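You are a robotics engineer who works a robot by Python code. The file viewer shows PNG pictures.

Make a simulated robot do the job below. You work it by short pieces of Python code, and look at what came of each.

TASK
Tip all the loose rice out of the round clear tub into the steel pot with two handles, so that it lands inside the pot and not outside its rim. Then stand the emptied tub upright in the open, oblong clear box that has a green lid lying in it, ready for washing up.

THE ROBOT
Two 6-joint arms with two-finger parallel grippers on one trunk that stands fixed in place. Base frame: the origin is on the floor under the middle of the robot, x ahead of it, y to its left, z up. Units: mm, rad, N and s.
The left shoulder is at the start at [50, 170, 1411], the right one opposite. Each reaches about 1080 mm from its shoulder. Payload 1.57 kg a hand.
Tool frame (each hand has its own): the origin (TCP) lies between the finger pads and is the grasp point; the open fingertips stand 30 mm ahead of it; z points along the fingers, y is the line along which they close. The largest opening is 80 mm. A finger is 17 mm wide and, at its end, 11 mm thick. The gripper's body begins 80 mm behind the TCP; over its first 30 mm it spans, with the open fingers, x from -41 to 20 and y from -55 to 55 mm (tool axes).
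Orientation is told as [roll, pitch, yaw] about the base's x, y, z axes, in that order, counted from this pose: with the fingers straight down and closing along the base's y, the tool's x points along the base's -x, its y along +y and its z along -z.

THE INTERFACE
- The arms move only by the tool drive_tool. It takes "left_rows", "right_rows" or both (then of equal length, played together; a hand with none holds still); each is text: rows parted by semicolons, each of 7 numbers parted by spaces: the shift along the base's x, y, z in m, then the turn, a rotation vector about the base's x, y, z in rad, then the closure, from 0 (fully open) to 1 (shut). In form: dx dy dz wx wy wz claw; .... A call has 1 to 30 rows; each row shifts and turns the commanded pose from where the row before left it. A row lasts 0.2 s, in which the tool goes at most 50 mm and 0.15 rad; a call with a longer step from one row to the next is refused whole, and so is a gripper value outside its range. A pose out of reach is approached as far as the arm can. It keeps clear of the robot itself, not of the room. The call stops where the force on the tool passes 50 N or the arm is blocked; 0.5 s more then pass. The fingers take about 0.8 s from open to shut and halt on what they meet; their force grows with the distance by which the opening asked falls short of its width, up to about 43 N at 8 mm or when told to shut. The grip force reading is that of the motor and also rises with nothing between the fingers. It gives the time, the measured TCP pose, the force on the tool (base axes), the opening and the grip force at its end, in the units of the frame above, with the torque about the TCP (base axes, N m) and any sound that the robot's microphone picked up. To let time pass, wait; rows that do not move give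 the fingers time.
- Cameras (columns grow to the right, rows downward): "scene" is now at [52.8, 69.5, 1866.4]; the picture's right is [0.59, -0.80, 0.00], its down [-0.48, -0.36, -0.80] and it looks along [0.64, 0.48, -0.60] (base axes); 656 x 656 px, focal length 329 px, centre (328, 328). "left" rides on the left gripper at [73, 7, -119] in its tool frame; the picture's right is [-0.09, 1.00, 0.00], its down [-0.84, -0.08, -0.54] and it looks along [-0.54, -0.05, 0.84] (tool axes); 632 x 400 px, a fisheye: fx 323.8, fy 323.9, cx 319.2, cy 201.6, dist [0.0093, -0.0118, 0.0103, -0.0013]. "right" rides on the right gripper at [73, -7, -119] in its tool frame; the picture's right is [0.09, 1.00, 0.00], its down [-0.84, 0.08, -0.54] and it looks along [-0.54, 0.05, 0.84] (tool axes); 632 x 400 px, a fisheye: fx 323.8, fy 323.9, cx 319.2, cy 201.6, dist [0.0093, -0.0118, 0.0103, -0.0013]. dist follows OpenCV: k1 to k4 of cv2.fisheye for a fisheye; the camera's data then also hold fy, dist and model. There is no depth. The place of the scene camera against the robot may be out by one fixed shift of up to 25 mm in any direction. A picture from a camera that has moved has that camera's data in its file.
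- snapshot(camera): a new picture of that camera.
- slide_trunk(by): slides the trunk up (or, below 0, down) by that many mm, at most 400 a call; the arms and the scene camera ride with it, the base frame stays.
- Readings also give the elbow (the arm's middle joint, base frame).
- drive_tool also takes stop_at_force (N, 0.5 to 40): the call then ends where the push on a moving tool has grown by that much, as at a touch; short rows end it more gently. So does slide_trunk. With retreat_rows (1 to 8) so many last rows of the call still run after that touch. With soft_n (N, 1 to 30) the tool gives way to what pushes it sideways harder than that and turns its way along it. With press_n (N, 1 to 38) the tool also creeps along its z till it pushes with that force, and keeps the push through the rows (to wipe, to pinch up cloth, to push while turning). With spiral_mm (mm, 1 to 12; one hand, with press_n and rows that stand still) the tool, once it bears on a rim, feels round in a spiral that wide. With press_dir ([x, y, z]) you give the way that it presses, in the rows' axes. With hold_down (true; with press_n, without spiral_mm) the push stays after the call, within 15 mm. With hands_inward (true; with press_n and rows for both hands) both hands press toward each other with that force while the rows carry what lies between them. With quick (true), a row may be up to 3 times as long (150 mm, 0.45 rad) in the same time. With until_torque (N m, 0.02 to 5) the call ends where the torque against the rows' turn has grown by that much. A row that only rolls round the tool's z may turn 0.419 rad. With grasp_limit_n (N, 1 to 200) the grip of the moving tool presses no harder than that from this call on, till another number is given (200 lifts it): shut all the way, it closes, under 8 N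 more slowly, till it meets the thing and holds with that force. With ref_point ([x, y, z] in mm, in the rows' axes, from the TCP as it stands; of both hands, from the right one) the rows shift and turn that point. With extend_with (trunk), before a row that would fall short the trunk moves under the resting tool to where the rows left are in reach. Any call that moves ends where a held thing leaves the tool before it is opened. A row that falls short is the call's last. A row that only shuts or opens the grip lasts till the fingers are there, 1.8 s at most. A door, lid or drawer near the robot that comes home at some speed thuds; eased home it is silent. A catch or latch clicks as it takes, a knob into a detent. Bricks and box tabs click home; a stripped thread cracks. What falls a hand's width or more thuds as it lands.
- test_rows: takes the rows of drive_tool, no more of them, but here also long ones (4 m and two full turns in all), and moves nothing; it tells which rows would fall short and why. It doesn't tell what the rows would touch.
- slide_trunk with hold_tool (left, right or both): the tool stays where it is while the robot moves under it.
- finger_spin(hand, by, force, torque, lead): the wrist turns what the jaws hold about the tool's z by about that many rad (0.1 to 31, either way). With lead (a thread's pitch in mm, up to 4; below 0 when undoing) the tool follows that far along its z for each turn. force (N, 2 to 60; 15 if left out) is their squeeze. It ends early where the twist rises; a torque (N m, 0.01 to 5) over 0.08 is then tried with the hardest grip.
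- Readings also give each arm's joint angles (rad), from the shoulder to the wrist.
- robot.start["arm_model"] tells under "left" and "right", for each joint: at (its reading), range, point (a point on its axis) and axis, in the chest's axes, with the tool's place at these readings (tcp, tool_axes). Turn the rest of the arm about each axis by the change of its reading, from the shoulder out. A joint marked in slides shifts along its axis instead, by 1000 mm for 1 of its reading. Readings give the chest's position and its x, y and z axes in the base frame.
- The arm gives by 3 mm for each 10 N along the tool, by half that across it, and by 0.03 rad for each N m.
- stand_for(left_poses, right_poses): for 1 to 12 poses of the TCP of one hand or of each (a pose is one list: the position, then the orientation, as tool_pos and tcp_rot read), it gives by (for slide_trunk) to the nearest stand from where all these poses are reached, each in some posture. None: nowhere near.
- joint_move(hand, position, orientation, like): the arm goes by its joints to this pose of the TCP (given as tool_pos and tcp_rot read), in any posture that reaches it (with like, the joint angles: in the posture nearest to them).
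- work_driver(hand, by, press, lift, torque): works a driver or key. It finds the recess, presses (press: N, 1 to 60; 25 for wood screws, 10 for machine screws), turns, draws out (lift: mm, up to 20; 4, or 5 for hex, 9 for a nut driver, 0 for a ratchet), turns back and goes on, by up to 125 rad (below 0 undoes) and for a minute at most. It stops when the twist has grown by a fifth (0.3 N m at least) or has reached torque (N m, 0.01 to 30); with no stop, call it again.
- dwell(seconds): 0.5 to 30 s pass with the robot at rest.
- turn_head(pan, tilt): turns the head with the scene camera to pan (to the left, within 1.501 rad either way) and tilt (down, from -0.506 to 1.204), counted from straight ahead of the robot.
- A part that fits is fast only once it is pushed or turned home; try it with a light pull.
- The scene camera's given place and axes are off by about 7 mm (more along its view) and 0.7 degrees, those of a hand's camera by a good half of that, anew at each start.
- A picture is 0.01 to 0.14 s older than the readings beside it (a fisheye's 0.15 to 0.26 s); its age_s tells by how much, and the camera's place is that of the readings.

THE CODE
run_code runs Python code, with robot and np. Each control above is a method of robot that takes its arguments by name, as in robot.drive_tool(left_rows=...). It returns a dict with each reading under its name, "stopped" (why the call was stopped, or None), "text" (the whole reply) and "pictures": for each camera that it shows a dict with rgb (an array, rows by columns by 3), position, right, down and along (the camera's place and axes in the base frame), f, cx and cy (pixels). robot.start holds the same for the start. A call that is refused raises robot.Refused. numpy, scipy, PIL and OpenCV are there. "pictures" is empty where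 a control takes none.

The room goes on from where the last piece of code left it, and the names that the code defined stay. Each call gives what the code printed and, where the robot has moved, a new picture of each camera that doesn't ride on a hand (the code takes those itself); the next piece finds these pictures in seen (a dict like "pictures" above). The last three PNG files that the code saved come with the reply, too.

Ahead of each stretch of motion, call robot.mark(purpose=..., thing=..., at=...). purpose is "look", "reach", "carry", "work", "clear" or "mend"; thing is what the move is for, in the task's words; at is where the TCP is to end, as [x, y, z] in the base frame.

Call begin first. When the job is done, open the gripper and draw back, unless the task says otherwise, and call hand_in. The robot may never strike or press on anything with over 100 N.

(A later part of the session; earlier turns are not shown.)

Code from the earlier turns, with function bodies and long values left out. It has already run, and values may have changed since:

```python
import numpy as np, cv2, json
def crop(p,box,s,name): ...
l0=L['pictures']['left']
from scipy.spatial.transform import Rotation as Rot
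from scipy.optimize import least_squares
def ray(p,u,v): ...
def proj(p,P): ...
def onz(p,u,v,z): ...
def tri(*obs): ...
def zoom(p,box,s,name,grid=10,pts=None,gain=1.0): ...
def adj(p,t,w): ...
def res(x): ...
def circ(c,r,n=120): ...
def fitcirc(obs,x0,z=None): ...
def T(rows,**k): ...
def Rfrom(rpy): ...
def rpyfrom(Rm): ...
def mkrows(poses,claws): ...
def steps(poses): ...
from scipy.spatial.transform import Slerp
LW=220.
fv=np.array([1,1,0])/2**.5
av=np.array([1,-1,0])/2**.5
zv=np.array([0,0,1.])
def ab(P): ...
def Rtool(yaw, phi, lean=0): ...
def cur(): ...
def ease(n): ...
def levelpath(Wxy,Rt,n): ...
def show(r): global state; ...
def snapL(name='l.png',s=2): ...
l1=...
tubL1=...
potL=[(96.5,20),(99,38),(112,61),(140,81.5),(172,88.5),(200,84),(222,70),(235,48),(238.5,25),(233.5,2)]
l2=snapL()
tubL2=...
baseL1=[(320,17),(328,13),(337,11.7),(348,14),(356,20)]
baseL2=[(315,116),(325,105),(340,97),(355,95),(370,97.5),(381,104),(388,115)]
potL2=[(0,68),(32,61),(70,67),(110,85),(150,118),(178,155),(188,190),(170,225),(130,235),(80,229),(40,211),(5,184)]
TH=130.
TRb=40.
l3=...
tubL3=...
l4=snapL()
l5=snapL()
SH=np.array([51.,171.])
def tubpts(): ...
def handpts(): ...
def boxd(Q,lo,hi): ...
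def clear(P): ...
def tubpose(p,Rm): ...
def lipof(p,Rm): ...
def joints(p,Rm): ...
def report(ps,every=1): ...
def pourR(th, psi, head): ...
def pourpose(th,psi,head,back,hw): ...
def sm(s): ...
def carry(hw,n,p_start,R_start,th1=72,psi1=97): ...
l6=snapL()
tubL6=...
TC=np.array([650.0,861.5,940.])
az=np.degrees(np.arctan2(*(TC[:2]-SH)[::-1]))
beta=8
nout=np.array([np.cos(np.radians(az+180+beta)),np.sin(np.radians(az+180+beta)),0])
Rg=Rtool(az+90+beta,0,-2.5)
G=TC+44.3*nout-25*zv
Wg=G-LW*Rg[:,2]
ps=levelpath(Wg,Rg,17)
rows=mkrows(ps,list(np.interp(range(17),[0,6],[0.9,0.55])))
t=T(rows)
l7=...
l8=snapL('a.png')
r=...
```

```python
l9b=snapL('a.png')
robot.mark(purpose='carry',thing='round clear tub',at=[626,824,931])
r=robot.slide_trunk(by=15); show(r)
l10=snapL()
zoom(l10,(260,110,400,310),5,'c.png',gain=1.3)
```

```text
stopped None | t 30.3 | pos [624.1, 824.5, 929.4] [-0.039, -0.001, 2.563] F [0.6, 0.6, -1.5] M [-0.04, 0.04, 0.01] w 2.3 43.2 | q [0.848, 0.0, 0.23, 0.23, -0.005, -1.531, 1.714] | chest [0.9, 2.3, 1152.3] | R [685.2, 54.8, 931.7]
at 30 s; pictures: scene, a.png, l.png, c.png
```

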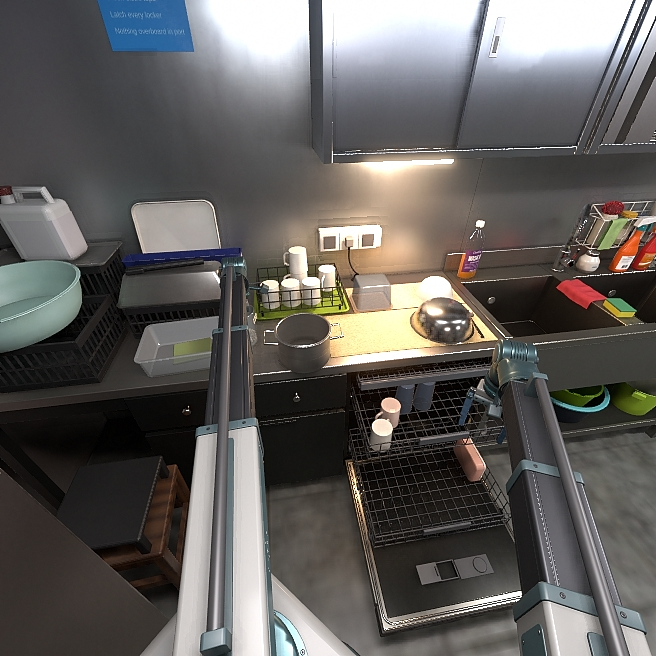

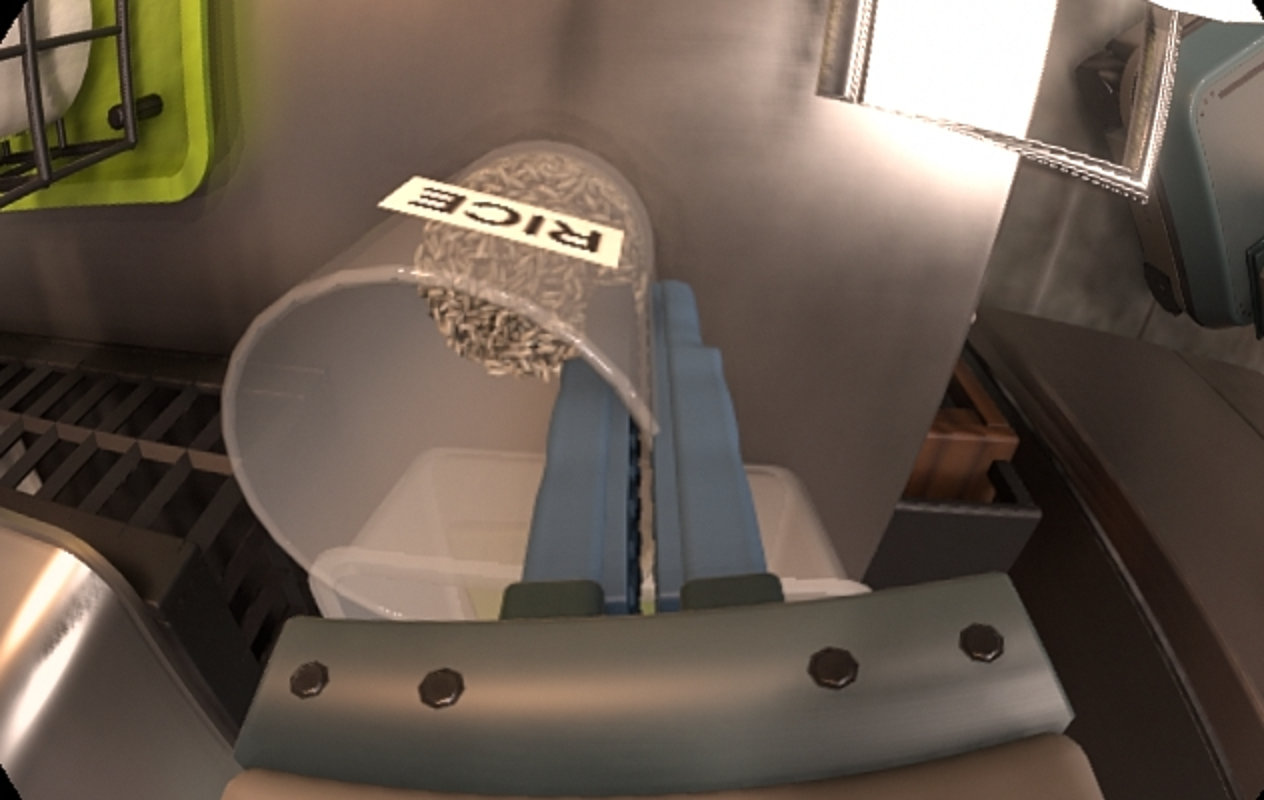

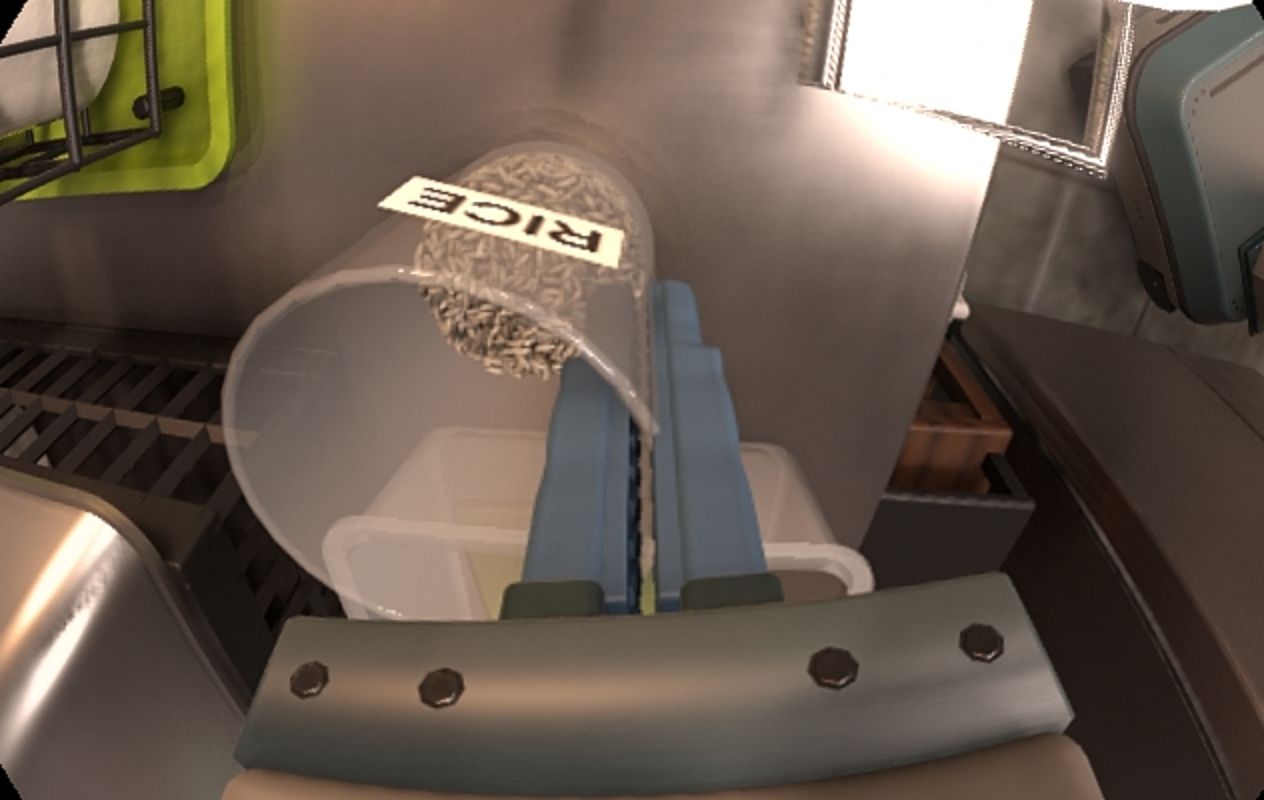

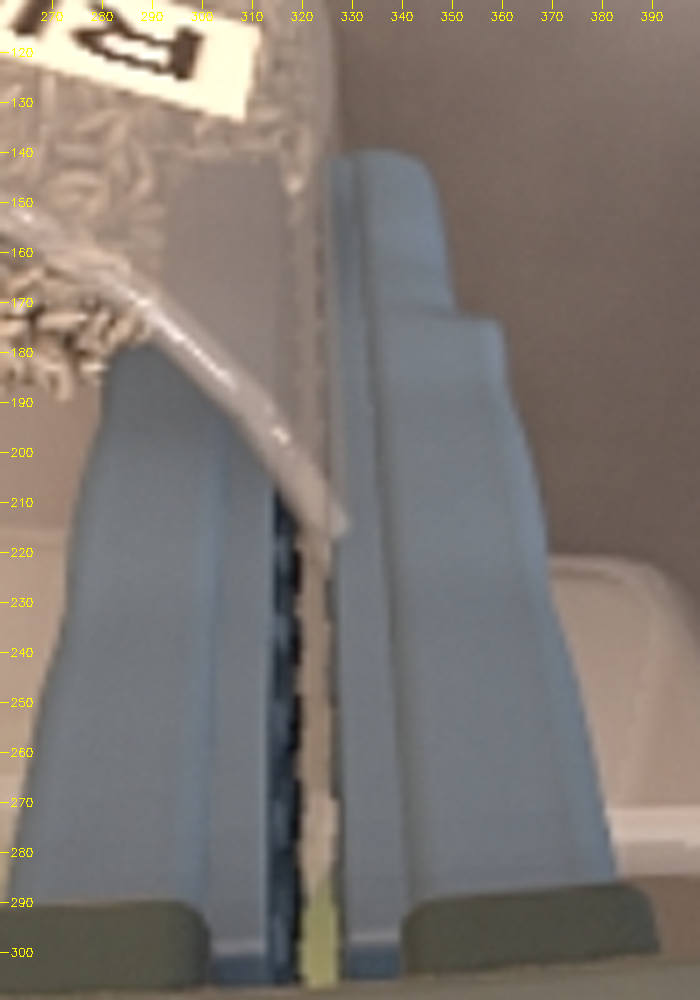

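```python
zoom(l8,(90,50,340,320),4,'a.png',gain=1.1)
zoom(l10,(90,50,340,320),4,'b.png',gain=1.1)
zoom(l4,(290,0,540,260),4,'c.png',gain=1.1)
```

```text
at 30 s; pictures: a.png, b.png, c.png
```

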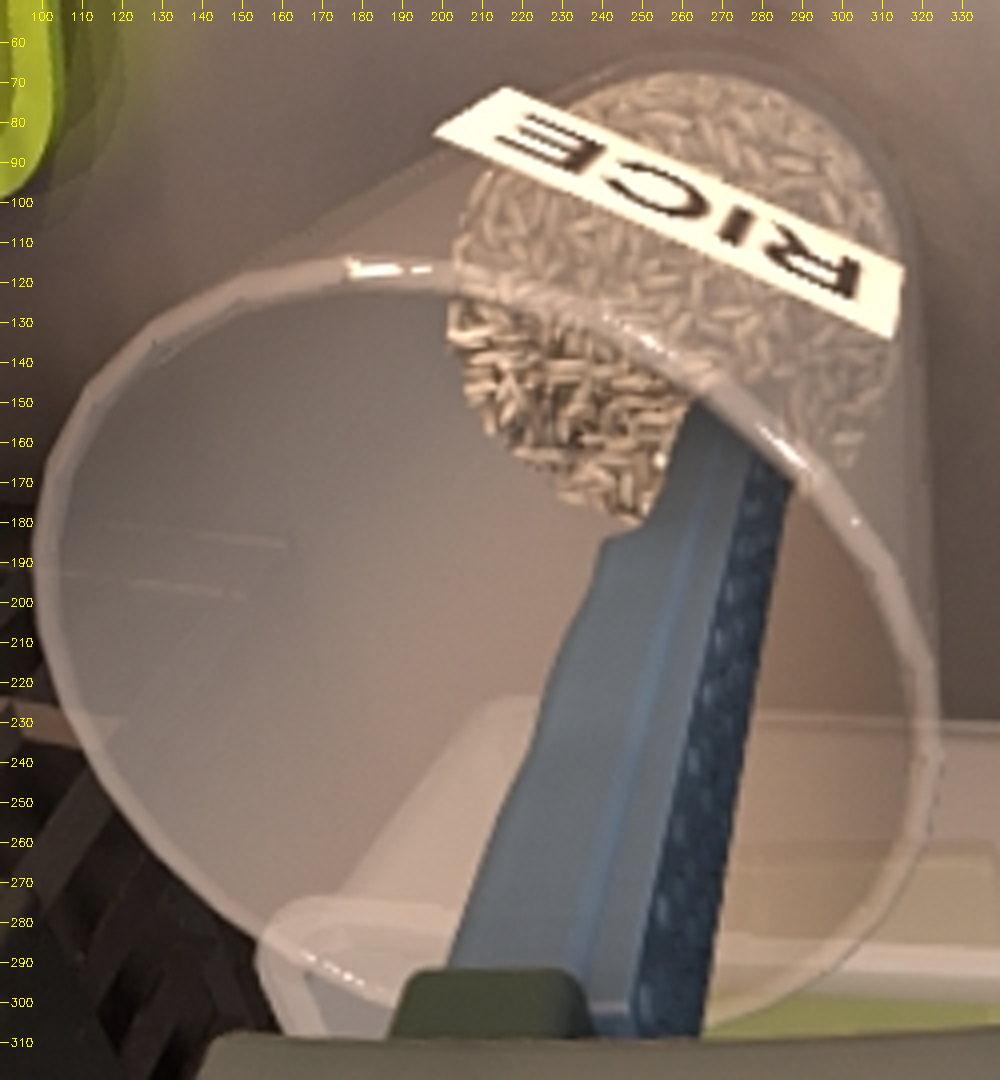

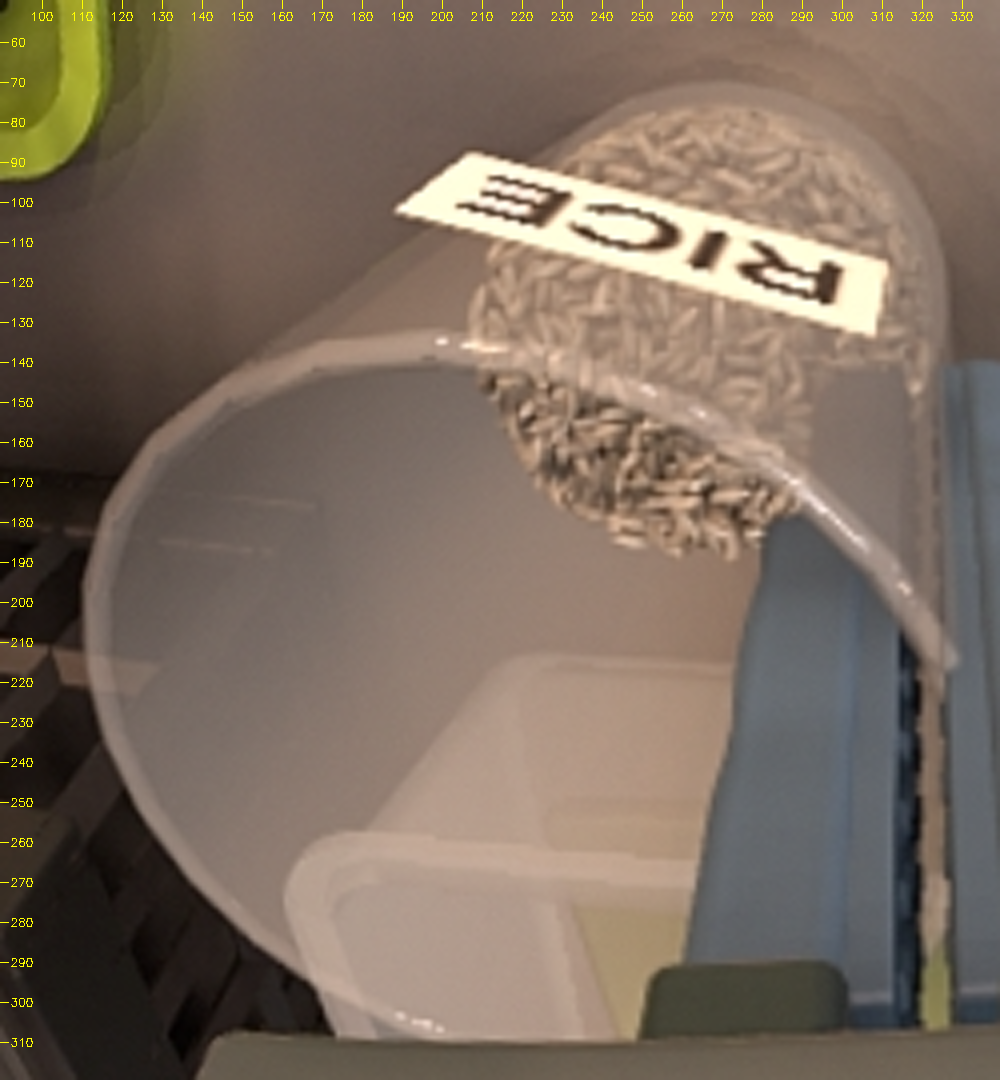

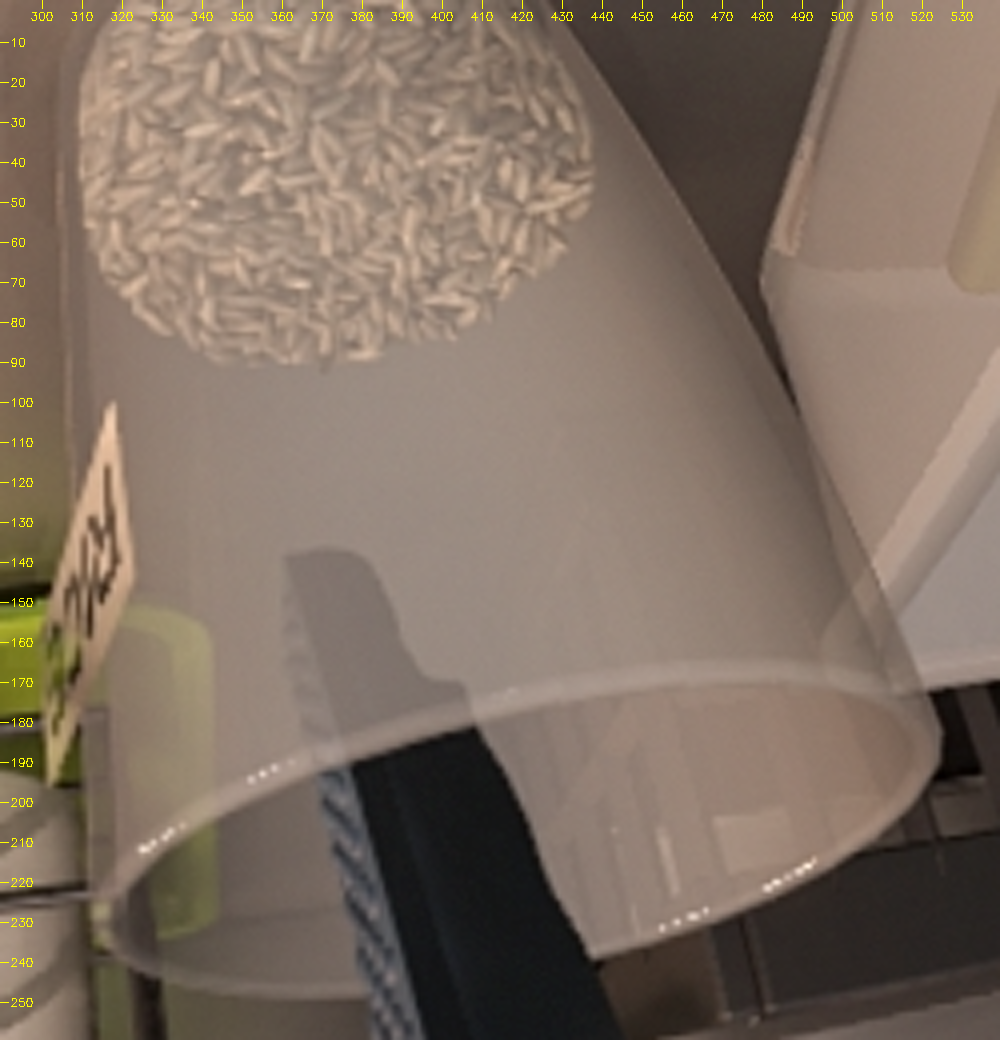

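```python
tubL4=[(316,229),(327,211),(356,193),(390,180),(430,171),(470,167),(505,171),(522,185),(512,203),(487,219),(460,229.5),(378,247.5),(350,246.5),(325,240)]
tubL7=[(192.3,122),(197,97),(210,77),(230,64.5),(252,60),(285,66.5),(308,83.5),(322,103),(327.3,128),(322,156),(308,174),(290,184.5),(230,179),(212,166),(199,147)]
tubL8=[(101,190),(106,162),(128,134),(150,122.5),(183,117),(215,121.5),(250,135),(284,160),(303,180),(319,212),(323,240),(314,272),(295,294),(272,305.5),(173,292),(150,279),(125,255),(108,225)]
tubL10=[(114,203),(119,176),(131,159),(150,146),(175,137),(205,135),(240,144.5),(270,158),(300,181),(315,196),(325,213),(195,305),(170,295),(148,279),(128,252),(118,228)]
baseL8=[(235,72),(250,64.5),(265,63),(285,67.5),(302,78),(314,95)]
baseL10=[(240,80),(255,73),(272,70.5),(292,75),(310,87),(322,103),(326,120)]
def fix(p,c):
    q=dict(p); A=np.stack([p['right'],p['down'],p['along']],1)
    q['position']=np.array(p['position'])+A@c[:3]; B=A@Rot.from_rotvec(c[3:6]).as_matrix()
    q['right'],q['down'],q['along']=B.T; return q
def cres(p,P,pts):
    uv=proj(p,P); out=[]
    for q in pts:
        d=np.linalg.norm(uv-q,axis=1); i=d.argmin(); t=uv[(i+1)%len(uv)]-uv[i-1]; t/=np.linalg.norm(t); e=np.array(q)-uv[i]
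        out.append(t[0]*e[1]-t[1]*e[0])
    return np.array(out)
PTS={'lidFL':[(l2,557.5,137),(l0,534.5,194.7),(l1,490.5,44)],'lidFR':[(l2,469,152),(l1,421.5,54)],'lidNL':[(l2,580,66),(l0,505,170),(l7,342.5,277)],
'hLF':[(l2,249,158.5),(l1,274,24.5),(l7,383,29)],'hLN':[(l2,224,73),(l0,379.5,293),(l7,478,51)]}
views=[l0,l1,l2,l3,l4,l6,l7,l8]
def res2(x):
    c=x[:6]; r=[c[:3]/3,c[3:]/0.006]
    cam={}
    for i,v in enumerate(views):
        e=x[34+6*i:40+6*i]; r+=[e[:3]/0.7,e[3:]/0.002]; cam[id(v)]=fix(v,c+e)
    R_,zr,Rb,zb=x[10:14]
    for v,pts in((l1,tubL1),(l2,tubL2),(l3,tubL3),(l4,tubL4)): r.append(cres(cam[id(v)],circ([x[6],x[7],zr],R_,720),pts)/1.0)
    for v,pts in((l6,tubL6),(l7,tubL7),(l8,tubL8)): r.append(cres(cam[id(v)],circ([x[8],x[9],zr],R_,720),pts)/1.0)
    for v,pts in((l1,baseL1),(l2,baseL2)): r.append(cres(cam[id(v)],circ([x[6],x[7],zb],Rb,720),pts)/1.5)
    r.append(cres(cam[id(l8)],circ([x[8],x[9],zb],Rb,720),baseL8)/1.5)
    for v,pts in((l1,potL),(l2,potL2)): r.append(cres(cam[id(v)],circ(x[14:17],x[17],720),pts)/1.5)
    for i,k in enumerate(PTS):
        for v,u,w in PTS[k]: r.append((proj(cam[id(v)],x[19+3*i:22+3*i])[0]-[u,w])/1.5)
    r.append([x[18]])
    return np.concatenate(r)
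x0=np.concatenate([np.zeros(6),[646,865,650,861,45.7,940,40,811,717,645,931,92,0]]+[tri(*PTS[k])[0] for k in PTS]+[np.zeros(48)])
s=least_squares(res2,x0,x_scale='jac',loss='soft_l1',max_nfev=40); x=s.x; print(s.cost,len(s.fun),np.abs(s.fun).max())
CAM=x[:6].copy(); print('cam',CAM.round(4)); print('tub',x[6:14].round(1),'pot',x[14:18].round(1))
for i,k in enumerate(PTS): print(k,x[19+3*i:22+3*i].round(1),ab(x[19+3*i:22+3*i]))
TR,TH,TRb,ZC=x[10],x[11]-x[13],x[12],x[13]; POTFIT=x[14:18].copy()
c10=fix(l10,CAM); p,Rm,W=cur()
def res3(y):
    Rt=Rot.from_rotvec([y[3],y[4],0]).as_matrix()
    return np.concatenate([cres(c10,y[:3]+circ([0,0,0],TR,720)@Rt.T,tubL10),cres(c10,y[:3]+circ([0,0,-TH],TRb,720)@Rt.T,baseL10)])
s=least_squares(res3,[645,860,955,0,0],x_scale=[1,1,1,.01,.01]); y=s.x; print(y.round(3),np.degrees(y[3:]),s.fun.round(1))
tub_p=Rm.T@(y[:3]-p); tub_R=Rm.T@Rot.from_rotvec([y[3],y[4],0]).as_matrix(); print(tub_p,tub_R[:,2])
```

```text
31.433526564459182 234 4.557547524039197
cam [-0.8883  3.782  -1.2244 -0.0065 -0.0016  0.0027]
tub [645.7 862.  651.5 858.8  44.4 949.   38.7 819.5] pot [717.3 645.4 939.1  91.6]
lidFL [ 473.5 1054.6  831.6] [-410.9 1080.5  831.6]
lidFR [575.6 983.1 833.4] [-288.1 1102.1  833.4]
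lidNL [413.7 965.4 833.1] [-390.1  975.2  833.1]
hLF [650.4 758.  920.3] [-76.1 995.9 920.3]
hLN [601.1 710.9 920.2] [-77.6 927.7 920.2]
[643.41  860.577 964.159  -0.011  -0.001] [-0.62604945 -0.06582055] [-0.8  0.6  0.5 -0.3  0.4  1.  -1.1 -0.8 -0.7  0.8  0.6 -1.4  1.   1.6
 -0.3 -1.2  0.2 -0.1  0.2 -0.1 -0.3  0.3 -0.1]
[ -3.59660323 -42.08824246 -33.13940888] [-0.00793678 -0.04750074 -0.99883967]
at 30 s; pictures: none, as the robot has not moved
```

```python
PC=np.array([717.3,645.4,939.])
def clear(P):
    Q=np.stack([P@av,P@fv,P[:,2]],1)
    d={}
    d['pot']=np.hypot(np.maximum(np.linalg.norm(P[:,:2]-PC[:2],axis=1)-96,0),np.maximum(P[:,2]-940,0)).min()
    d['handle']=boxd(Q,[-84,920,900],[185,1015,926]).min()
    d['box']=boxd(Q,[-510,895,800],[-215,1130,918]).min()
    d['rack']=boxd(Q,[-135,1180,800],[260,1500,1050]).min()
    d['crate']=boxd(Q,[-650,1140,800],[-200,1500,1020]).min()
    d['top']=P[:,2].min()-820
    return d
wrel=tub_R.T@(np.array([0,0,-LW])-tub_p); azw=np.degrees(np.arctan2(wrel[1],wrel[0])); print(wrel,azw)
HEAD=138
psif=lambda th: float(np.interp(th,[74,84,92,100,108,140],[92,62,40,26,20,20]))
print('pour'); pp=[pourpose(th,psif(th),HEAD,24,1055) for th in np.arange(74,111,4)]; report(pp); print(steps(pp).max(0))
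print('pour2'); pp=[pourpose(th,psif(th),HEAD,26,1005) for th in np.arange(106,141,4)]; report(pp)
def carry(hw,n,p_start,R_start,th1=74):
    c0,Rt0=tubpose(p_start,R_start)
    p1,R1=pourpose(th1,psif(th1),HEAD,24,hw); c1,_=tubpose(p1,R1)
    sl=Slerp([0,1],Rot.from_matrix([R_start,R1]))
    out=[]
    for s in np.linspace(0,1,n+1):
        Rm=sl(np.clip(0.5*s**1.6+0.5*sm(s),0,1)).as_matrix(); c=c0+(c1-c0)*sm(s/0.85)
        q=c-Rm@tub_p; q[2]=hw+LW*Rm[2,2]; out.append((q,Rm))
    return out
p,Rm,W=cur(); D=125
print('carry',W); cp=carry(W[2]+D,20,p+D*zv,Rm); report(cp,2); print(steps(cp).max(0))
```

```text
[-23.60396435 -45.39846408 184.61600296] -117.47121579835435
pour
0 th 74 lip [24.  1. 23.] tub pot 5 hand pot 29 q [  0.79 748.13  -1.29   1.48  -1.45]
1 th 78 lip [24.  1. 24.] tub pot 11 hand pot 41 q [  0.79 748.7   -1.35   1.48  -1.66]
2 th 82 lip [24.  1. 26.] tub pot 18 hand pot 39 q [  0.8  751.47  -1.41   1.49  -1.86]
3 th 86 lip [24.  1. 30.] tub pot 26 hand pot 40 q [  0.81 756.06  -1.47   1.5   -2.06]
4 th 90 lip [24.  1. 35.] tub pot 33 hand pot 44 q [  0.82 762.09  -1.53   1.52  -2.25]
5 th 94 lip [24.  1. 42.] tub pot 40 hand pot 49 q [  0.82 768.04  -1.6    1.53  -2.41]
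6 th 98 lip [24.  1. 52.] tub pot 51 hand pot 54 q [  0.83 773.22  -1.67   1.54  -2.53]
7 th 102 lip [24.  1. 64.] tub pot 62 hand pot 61 q [  0.84 777.17  -1.74   1.55  -2.61]
8 th 106 lip [24.  1. 77.] tub pot 76 hand pot 68 q [  0.84 779.64  -1.8    1.56  -2.67]
9 th 110 lip [24.  1. 91.] tub pot 89 hand pot 75 q [  0.84 780.9   -1.87   1.56  -2.69]
[16.4461396   0.22072824]
pour2
0 th 106 lip [26.  1. 27.] tub pot 26 hand pot 18 q [  0.84 779.64  -1.8    1.56  -2.67]
1 th 110 lip [26.  1. 41.] tub pot 39 hand pot 25 q [  0.84 780.89  -1.87   1.56  -2.69]
2 th 114 lip [26.  1. 56.] tub pot 54 hand pot 31 q [  0.84 780.89  -1.94   1.56  -2.69]
3 th 118 lip [26.  1. 70.] tub pot 68 hand handle 36 q [  0.84 780.9   -2.01   1.56  -2.7 ]
4 th 122 lip [26.  1. 84.] tub pot 83 hand handle 36 q [  0.84 780.89  -2.08   1.56  -2.7 ]
5 th 126 lip [26.  1. 99.] tub pot 97 hand handle 36 q [  0.84 780.89  -2.15   1.56  -2.69]
6 th 130 lip [ 26.   1. 113.] tub pot 111 hand handle 33 q [  0.84 780.89  -2.22   1.56  -2.69]
7 th 134 lip [ 26.   1. 127.] tub pot 125 hand handle 28 q [  0.83 780.91  -2.29   1.55  -2.69]
8 th 138 lip [ 26.   1. 141.] tub pot 139 hand handle 25 q [  0.82 780.96  -2.36   1.55  -2.68]
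carry [ 619.59330009  817.19814637 1149.23260129]
0 th 1 lip [-240.  128.  150.] tub box 47 hand crate 103 q [  0.85 860.74   0.01   1.53  -1.71]
2 th 2 lip [-241.   96.  148.] tub handle 46 hand handle 104 q [  0.85 855.49  -0.03   1.53  -1.71]
4 th 7 lip [-216.   81.  145.] tub handle 37 hand pot 99 q [  0.84 841.99  -0.11   1.52  -1.7 ]
6 th 14 lip [-179.   66.  144.] tub pot 29 hand pot 91 q [  0.82 823.27  -0.23   1.5   -1.69]
8 th 22 lip [-136.   49.  145.] tub pot 26 hand pot 97 q [  0.8  802.27  -0.37   1.48  -1.68]
10 th 31 lip [-91.  33. 152.] tub pot 42 hand pot 113 q [  0.79 781.72  -0.53   1.46  -1.65]
12 th 41 lip [-48.  18. 164.] tub pot 68 hand pot 136 q [  0.77 764.05  -0.69   1.44  -1.62]
14 th 50 lip [-12.   7. 181.] tub pot 101 hand pot 164 q [  0.76 751.28  -0.86   1.43  -1.58]
16 th 59 lip [ 11.   1. 202.] tub pot 142 hand pot 195 q [  0.76 745.02  -1.02   1.43  -1.53]
18 th 67 lip [ 19.   1. 223.] tub pot 182 hand pot 226 q [  0.78 745.79  -1.17   1.45  -1.48]
20 th 74 lip [ 24.   1. 242.] tub rack 211 hand pot 249 q [  0.79 748.13  -1.29   1.48  -1.45]
[25.67968789  0.08570063]
at 30 s; pictures: none, as the robot has not moved
```

```python
D=122
p,Rm,W=cur()
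robot.mark(purpose='carry',thing='round clear tub',at=[float(v) for v in p+D*zv])
r=robot.slide_trunk(by=D); show(r)
assert r['stopped'] is None and r['left_gripper_width']>1.2
psif=lambda th: float(np.interp(th,[76,86,94,102,110,140],[92,62,40,26,20,20]))
p,Rm,W=cur(); cp=carry(W[2],22,p,Rm,76); print(steps(cp).max(0))
rows=mkrows(cp,[1]*22); t=T(rows); print(t)
if t.startswith('every'):
    robot.mark(purpose='carry',thing='round clear tub',at=[float(v) for v in cp[-1][0]])
    r=robot.drive_tool(left_rows=rows); show(r)
    l11=snapL(); p,Rm,W=cur(); report([(p,Rm)])
    c,Rt=tubpose(p,Rm)
    zoom(fix(l11,CAM),(0,0,632,400),2,'l.png',grid=0,pts=[circ(PC,92,60),c+circ([0,0,0],TR,40)@Rt.T])
    zoom(seen['scene'],(190,220,400,410),5,'a.png',gain=1.2)
```

```text
stopped None | t 32.2 | pos [625.4, 824.6, 1052.5] [-0.039, -0.001, 2.563] F [-0.1, -0.6, -1.4] M [-0.08, 0.05, 0.01] w 2.3 42.9 | q [0.848, 0.0, 0.23, 0.23, -0.005, -1.531, 1.714] | chest [2.4, 1.8, 1273.3] | R [685.3, 54.2, 1053.2]
[23.38430175  0.07999225]
every row is in reach
stopped None | t 37.2 | pos [740.0, 569.6, 1219.4] [-0.522, 1.286, 1.916] F [-0.5, -0.2, -2.2] M [0.03, 0.13, -0.03] w 2.2 43.0 | q [0.794, 0.0, 0.173, 0.173, 1.325, -1.48, 1.447] | chest [2.2, 1.3, 1273.3] | R [685.1, 54.0, 1053.3]
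0 th 76 lip [ 23.   1. 247.] tub rack 217 hand pot 252 q [  0.79 747.83  -1.32   1.48  -1.45]
at 37 s; pictures: scene, l.png, a.png
```

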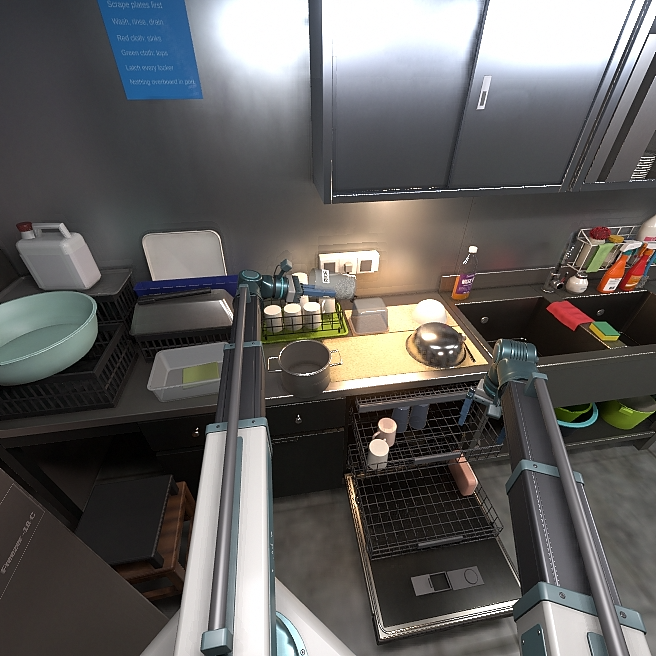

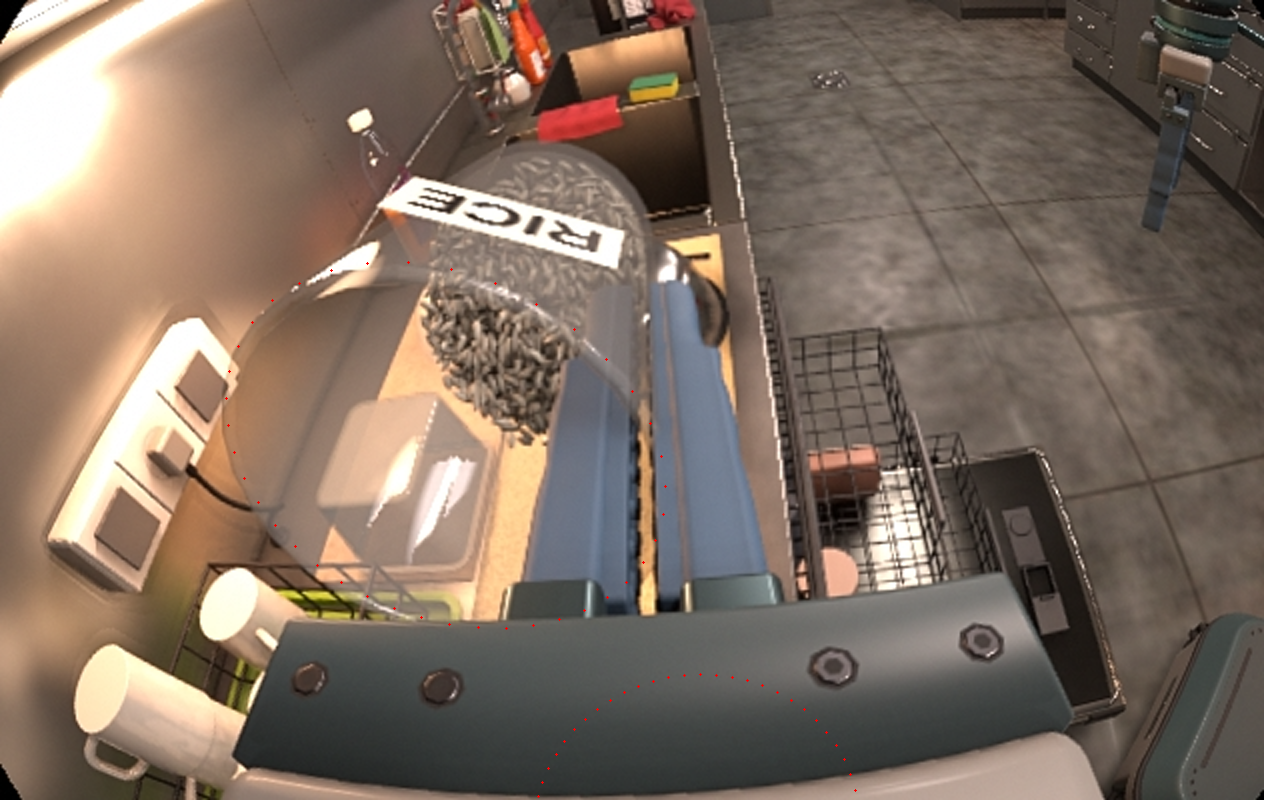

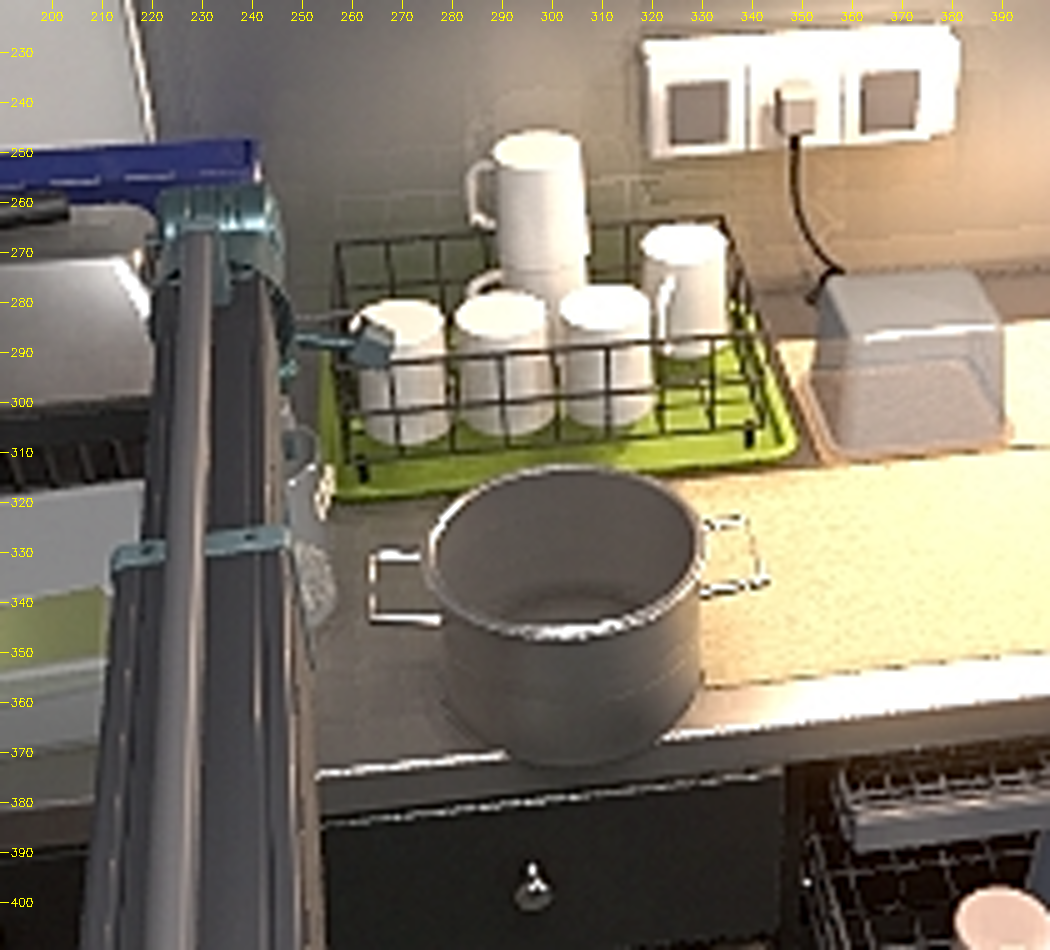

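```python
p,Rm,W=cur(); dz=1065-W[2]; print(dz); report([(p+dz*zv,Rm)])
robot.mark(purpose='carry',thing='round clear tub',at=[float(v) for v in p+dz*zv])
r=robot.slide_trunk(by=float(dz)); show(r)
assert r['stopped'] is None and r['left_gripper_width']>1.2
def pourto(th0,th1,n,back=24):
    p,Rm,W=cur()
    ps=[pourpose(th,psif(th),HEAD,back,W[2]) for th in th0+(th1-th0)*ease(n)]
    d=p-ps[0][0]; dR=Rot.from_matrix(Rm@ps[0][1].T).as_rotvec(); out=[]
    for i,(q,Rq) in enumerate(ps):
        k=max(0,1-i/5); Rn=Rot.from_rotvec(dR*k).as_matrix()@Rq; qn=q+d*k; qn[2]=W[2]+LW*Rn[2,2]; out.append((qn,Rn))
    return out
pp=pourto(76,102,15); print(steps(pp).max(0)); report(pp,3)
rows=mkrows(pp,[1]*15); t=T(rows); print(t)
if t.startswith('every') and steps(pp).max(0)[1]<0.149:
    robot.mark(purpose='work',thing='tip the rice into the steel pot',at=[float(v) for v in pp[-1][0]])
    r=robot.drive_tool(left_rows=rows); show(r)
    l12=snapL(); p,Rm,W=cur(); report([(p,Rm)])
    c,Rt=tubpose(p,Rm)
    zoom(fix(l12,CAM),(0,0,632,400),2,'l.png',grid=0,pts=[circ(PC,92,60),c+circ([0,0,0],TR,40)@Rt.T])
    s_=robot.snapshot(camera='scene')['pictures']['scene']; zoom(s_,(200,230,380,370),6,'a.png',gain=1.2)
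```

```text
-207.97979125599545
0 th 76 lip [23.  1. 39.] tub pot 22 hand pot 44 q [  0.79 747.83  -1.32   1.48  -1.45]
stopped None | t 40.5 | pos [741.2, 568.8, 1010.5] [-0.523, 1.284, 1.92] F [-0.1, 0.0, -1.8] M [-0.01, 0.1, 0.0] w 2.1 42.6 | q [0.794, 0.0, 0.173, 0.173, 1.323, -1.48, 1.447] | chest [2.7, 1.9, 1065.4] | R [686.9, 56.1, 845.2]
[8.64578427 0.11634226]
0 th 76 lip [24.  1. 38.] tub pot 22 hand pot 43 q [  0.79 746.99  -1.32   1.48  -1.45]
3 th 80 lip [24.  1. 40.] tub pot 28 hand pot 55 q [  0.8  748.1   -1.38   1.48  -1.65]
6 th 86 lip [24.  1. 43.] tub pot 39 hand pot 53 q [  0.81 753.17  -1.47   1.5   -1.95]
9 th 92 lip [24.  1. 51.] tub pot 49 hand pot 58 q [  0.82 762.56  -1.57   1.52  -2.26]
12 th 98 lip [24.  1. 64.] tub pot 62 hand pot 64 q [  0.83 770.76  -1.67   1.54  -2.47]
15 th 102 lip [24.  1. 74.] tub pot 72 hand pot 70 q [  0.84 775.96  -1.74   1.55  -2.59]
every row is in reach
stopped None | t 44.0 | pos [734.8, 604.4, 1100.2] [1.762, 0.536, -2.188] F [0.3, 0.5, -1.6] M [0.03, 0.06, -0.01] w 2.3 43.4 | q [0.836, 0.0, 0.188, 0.188, 1.735, -1.553, 2.594] | chest [2.7, 2.0, 1065.4] | R [687.0, 56.1, 845.2]
0 th 102 lip [23.  1. 74.] tub pot 72 hand pot 70 q [  0.84 775.88  -1.73   1.55  -2.59]
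at 45 s; pictures: scene, l.png, a.png
```

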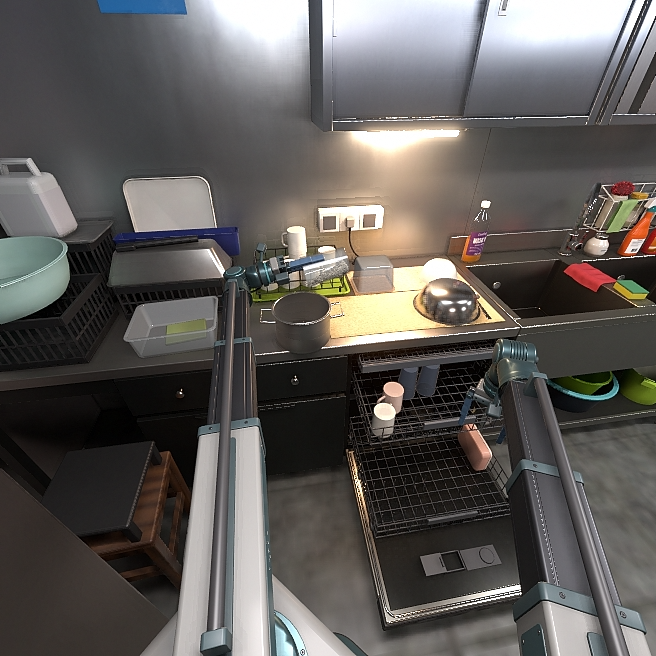

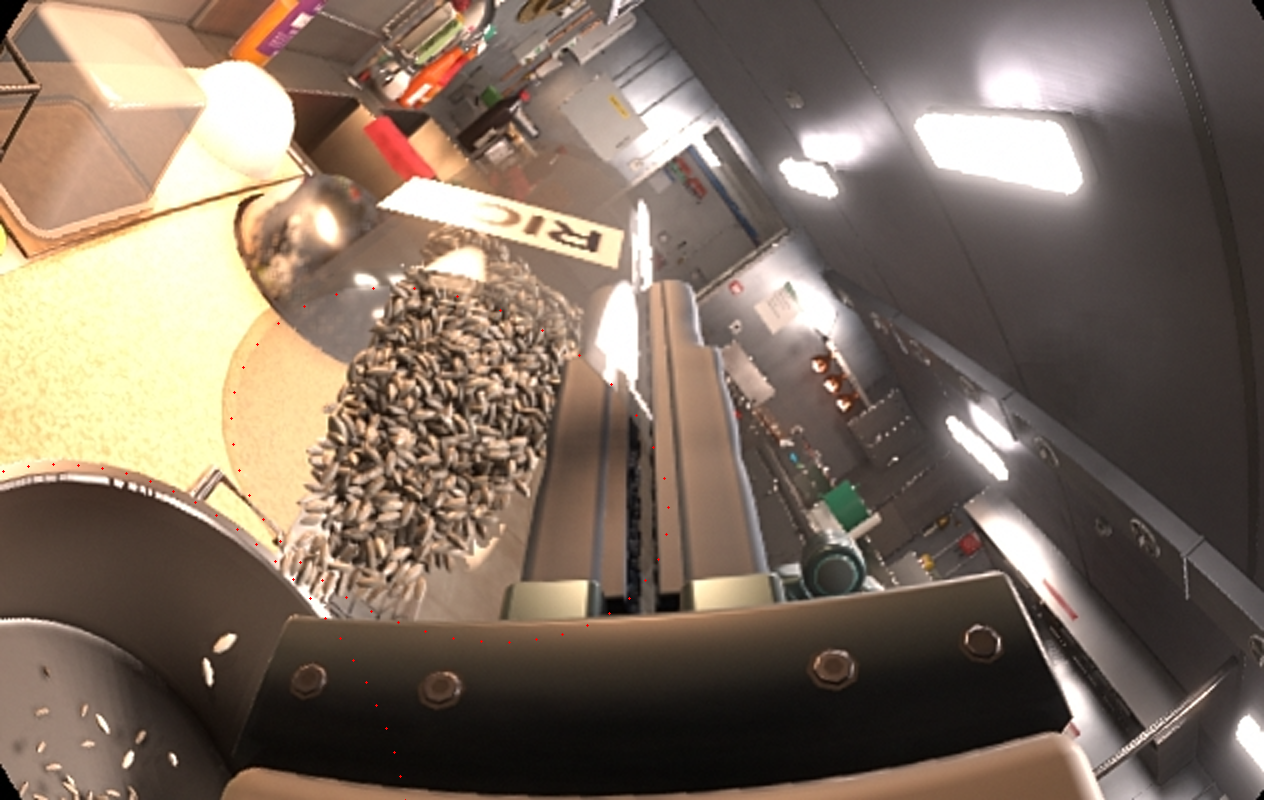

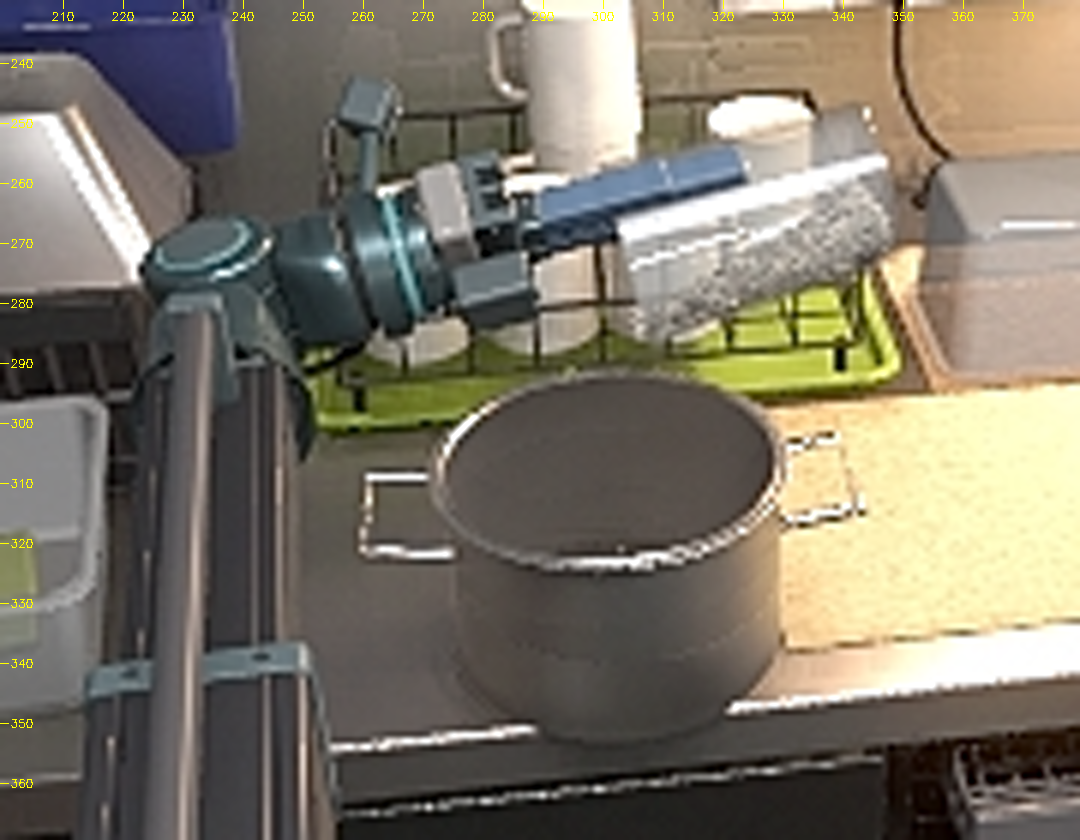

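```python
p,Rm,W=cur(); dz=-47; report([(p+dz*zv,Rm)])
robot.mark(purpose='work',thing='tip the rice into the steel pot',at=[float(v) for v in p+dz*zv])
r=robot.slide_trunk(by=float(dz)); show(r)
assert r['stopped'] is None and r['left_gripper_width']>1.2
pp=pourto(102,118,20,back=26); print(steps(pp).max(0)); report(pp,4)
rows=mkrows(pp,[1]*20); t=T(rows); print(t)
if t.startswith('every'):
    robot.mark(purpose='work',thing='tip the rice into the steel pot',at=[float(v) for v in pp[-1][0]])
    r=robot.drive_tool(left_rows=rows); show(r)
    l13=snapL(); p,Rm,W=cur(); report([(p,Rm)])
    s_=robot.snapshot(camera='scene')['pictures']['scene']; zoom(s_,(200,220,380,360),6,'a.png',gain=1.2)
```

```text
0 th 102 lip [23.  1. 27.] tub pot 25 hand pot 23 q [  0.84 775.88  -1.73   1.55  -2.59]
stopped None | t 46.3 | pos [735.2, 604.8, 1053.3] [1.762, 0.536, -2.188] F [-0.7, -0.6, -1.8] M [0.04, 0.09, -0.02] w 2.3 43.1 | q [0.838, 0.0, 0.188, 0.188, 1.737, -1.553, 2.592] | chest [1.4, 1.7, 1019.0] | R [685.3, 55.3, 797.4]
[4.12394293 0.02237802]
0 th 102 lip [23.  1. 27.] tub pot 25 hand pot 23 q [  0.84 776.44  -1.73   1.55  -2.59]
4 th 104 lip [25.  1. 35.] tub pot 33 hand pot 27 q [  0.84 777.48  -1.78   1.55  -2.62]
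8 th 108 lip [26.  1. 47.] tub pot 45 hand pot 33 q [  0.84 779.61  -1.84   1.56  -2.67]
12 th 112 lip [26.  1. 61.] tub pot 59 hand pot 40 q [  0.84 780.89  -1.91   1.56  -2.69]
16 th 116 lip [26.  1. 74.] tub pot 72 hand pot 47 q [  0.84 780.9   -1.97   1.56  -2.7 ]
20 th 118 lip [26.  1. 82.] tub pot 81 hand handle 47 q [  0.84 780.9   -2.01   1.56  -2.7 ]
every row is in reach
stopped None | t 51.0 | pos [720.7, 621.6, 1112.3] [2.056, 0.399, -2.083] F [-0.1, -0.6, -1.2] M [-0.01, 0.05, -0.03] w 2.0 42.1 | q [0.841, 0.0, 0.19, 0.19, 2.016, -1.559, 2.691] | chest [1.0, 0.9, 1018.4] | R [685.5, 55.6, 798.3]
0 th 118 lip [27.  1. 83.] tub pot 81 hand handle 47 q [  0.84 779.25  -2.02   1.56  -2.69]
at 51 s; pictures: scene, l.png, a.png
```

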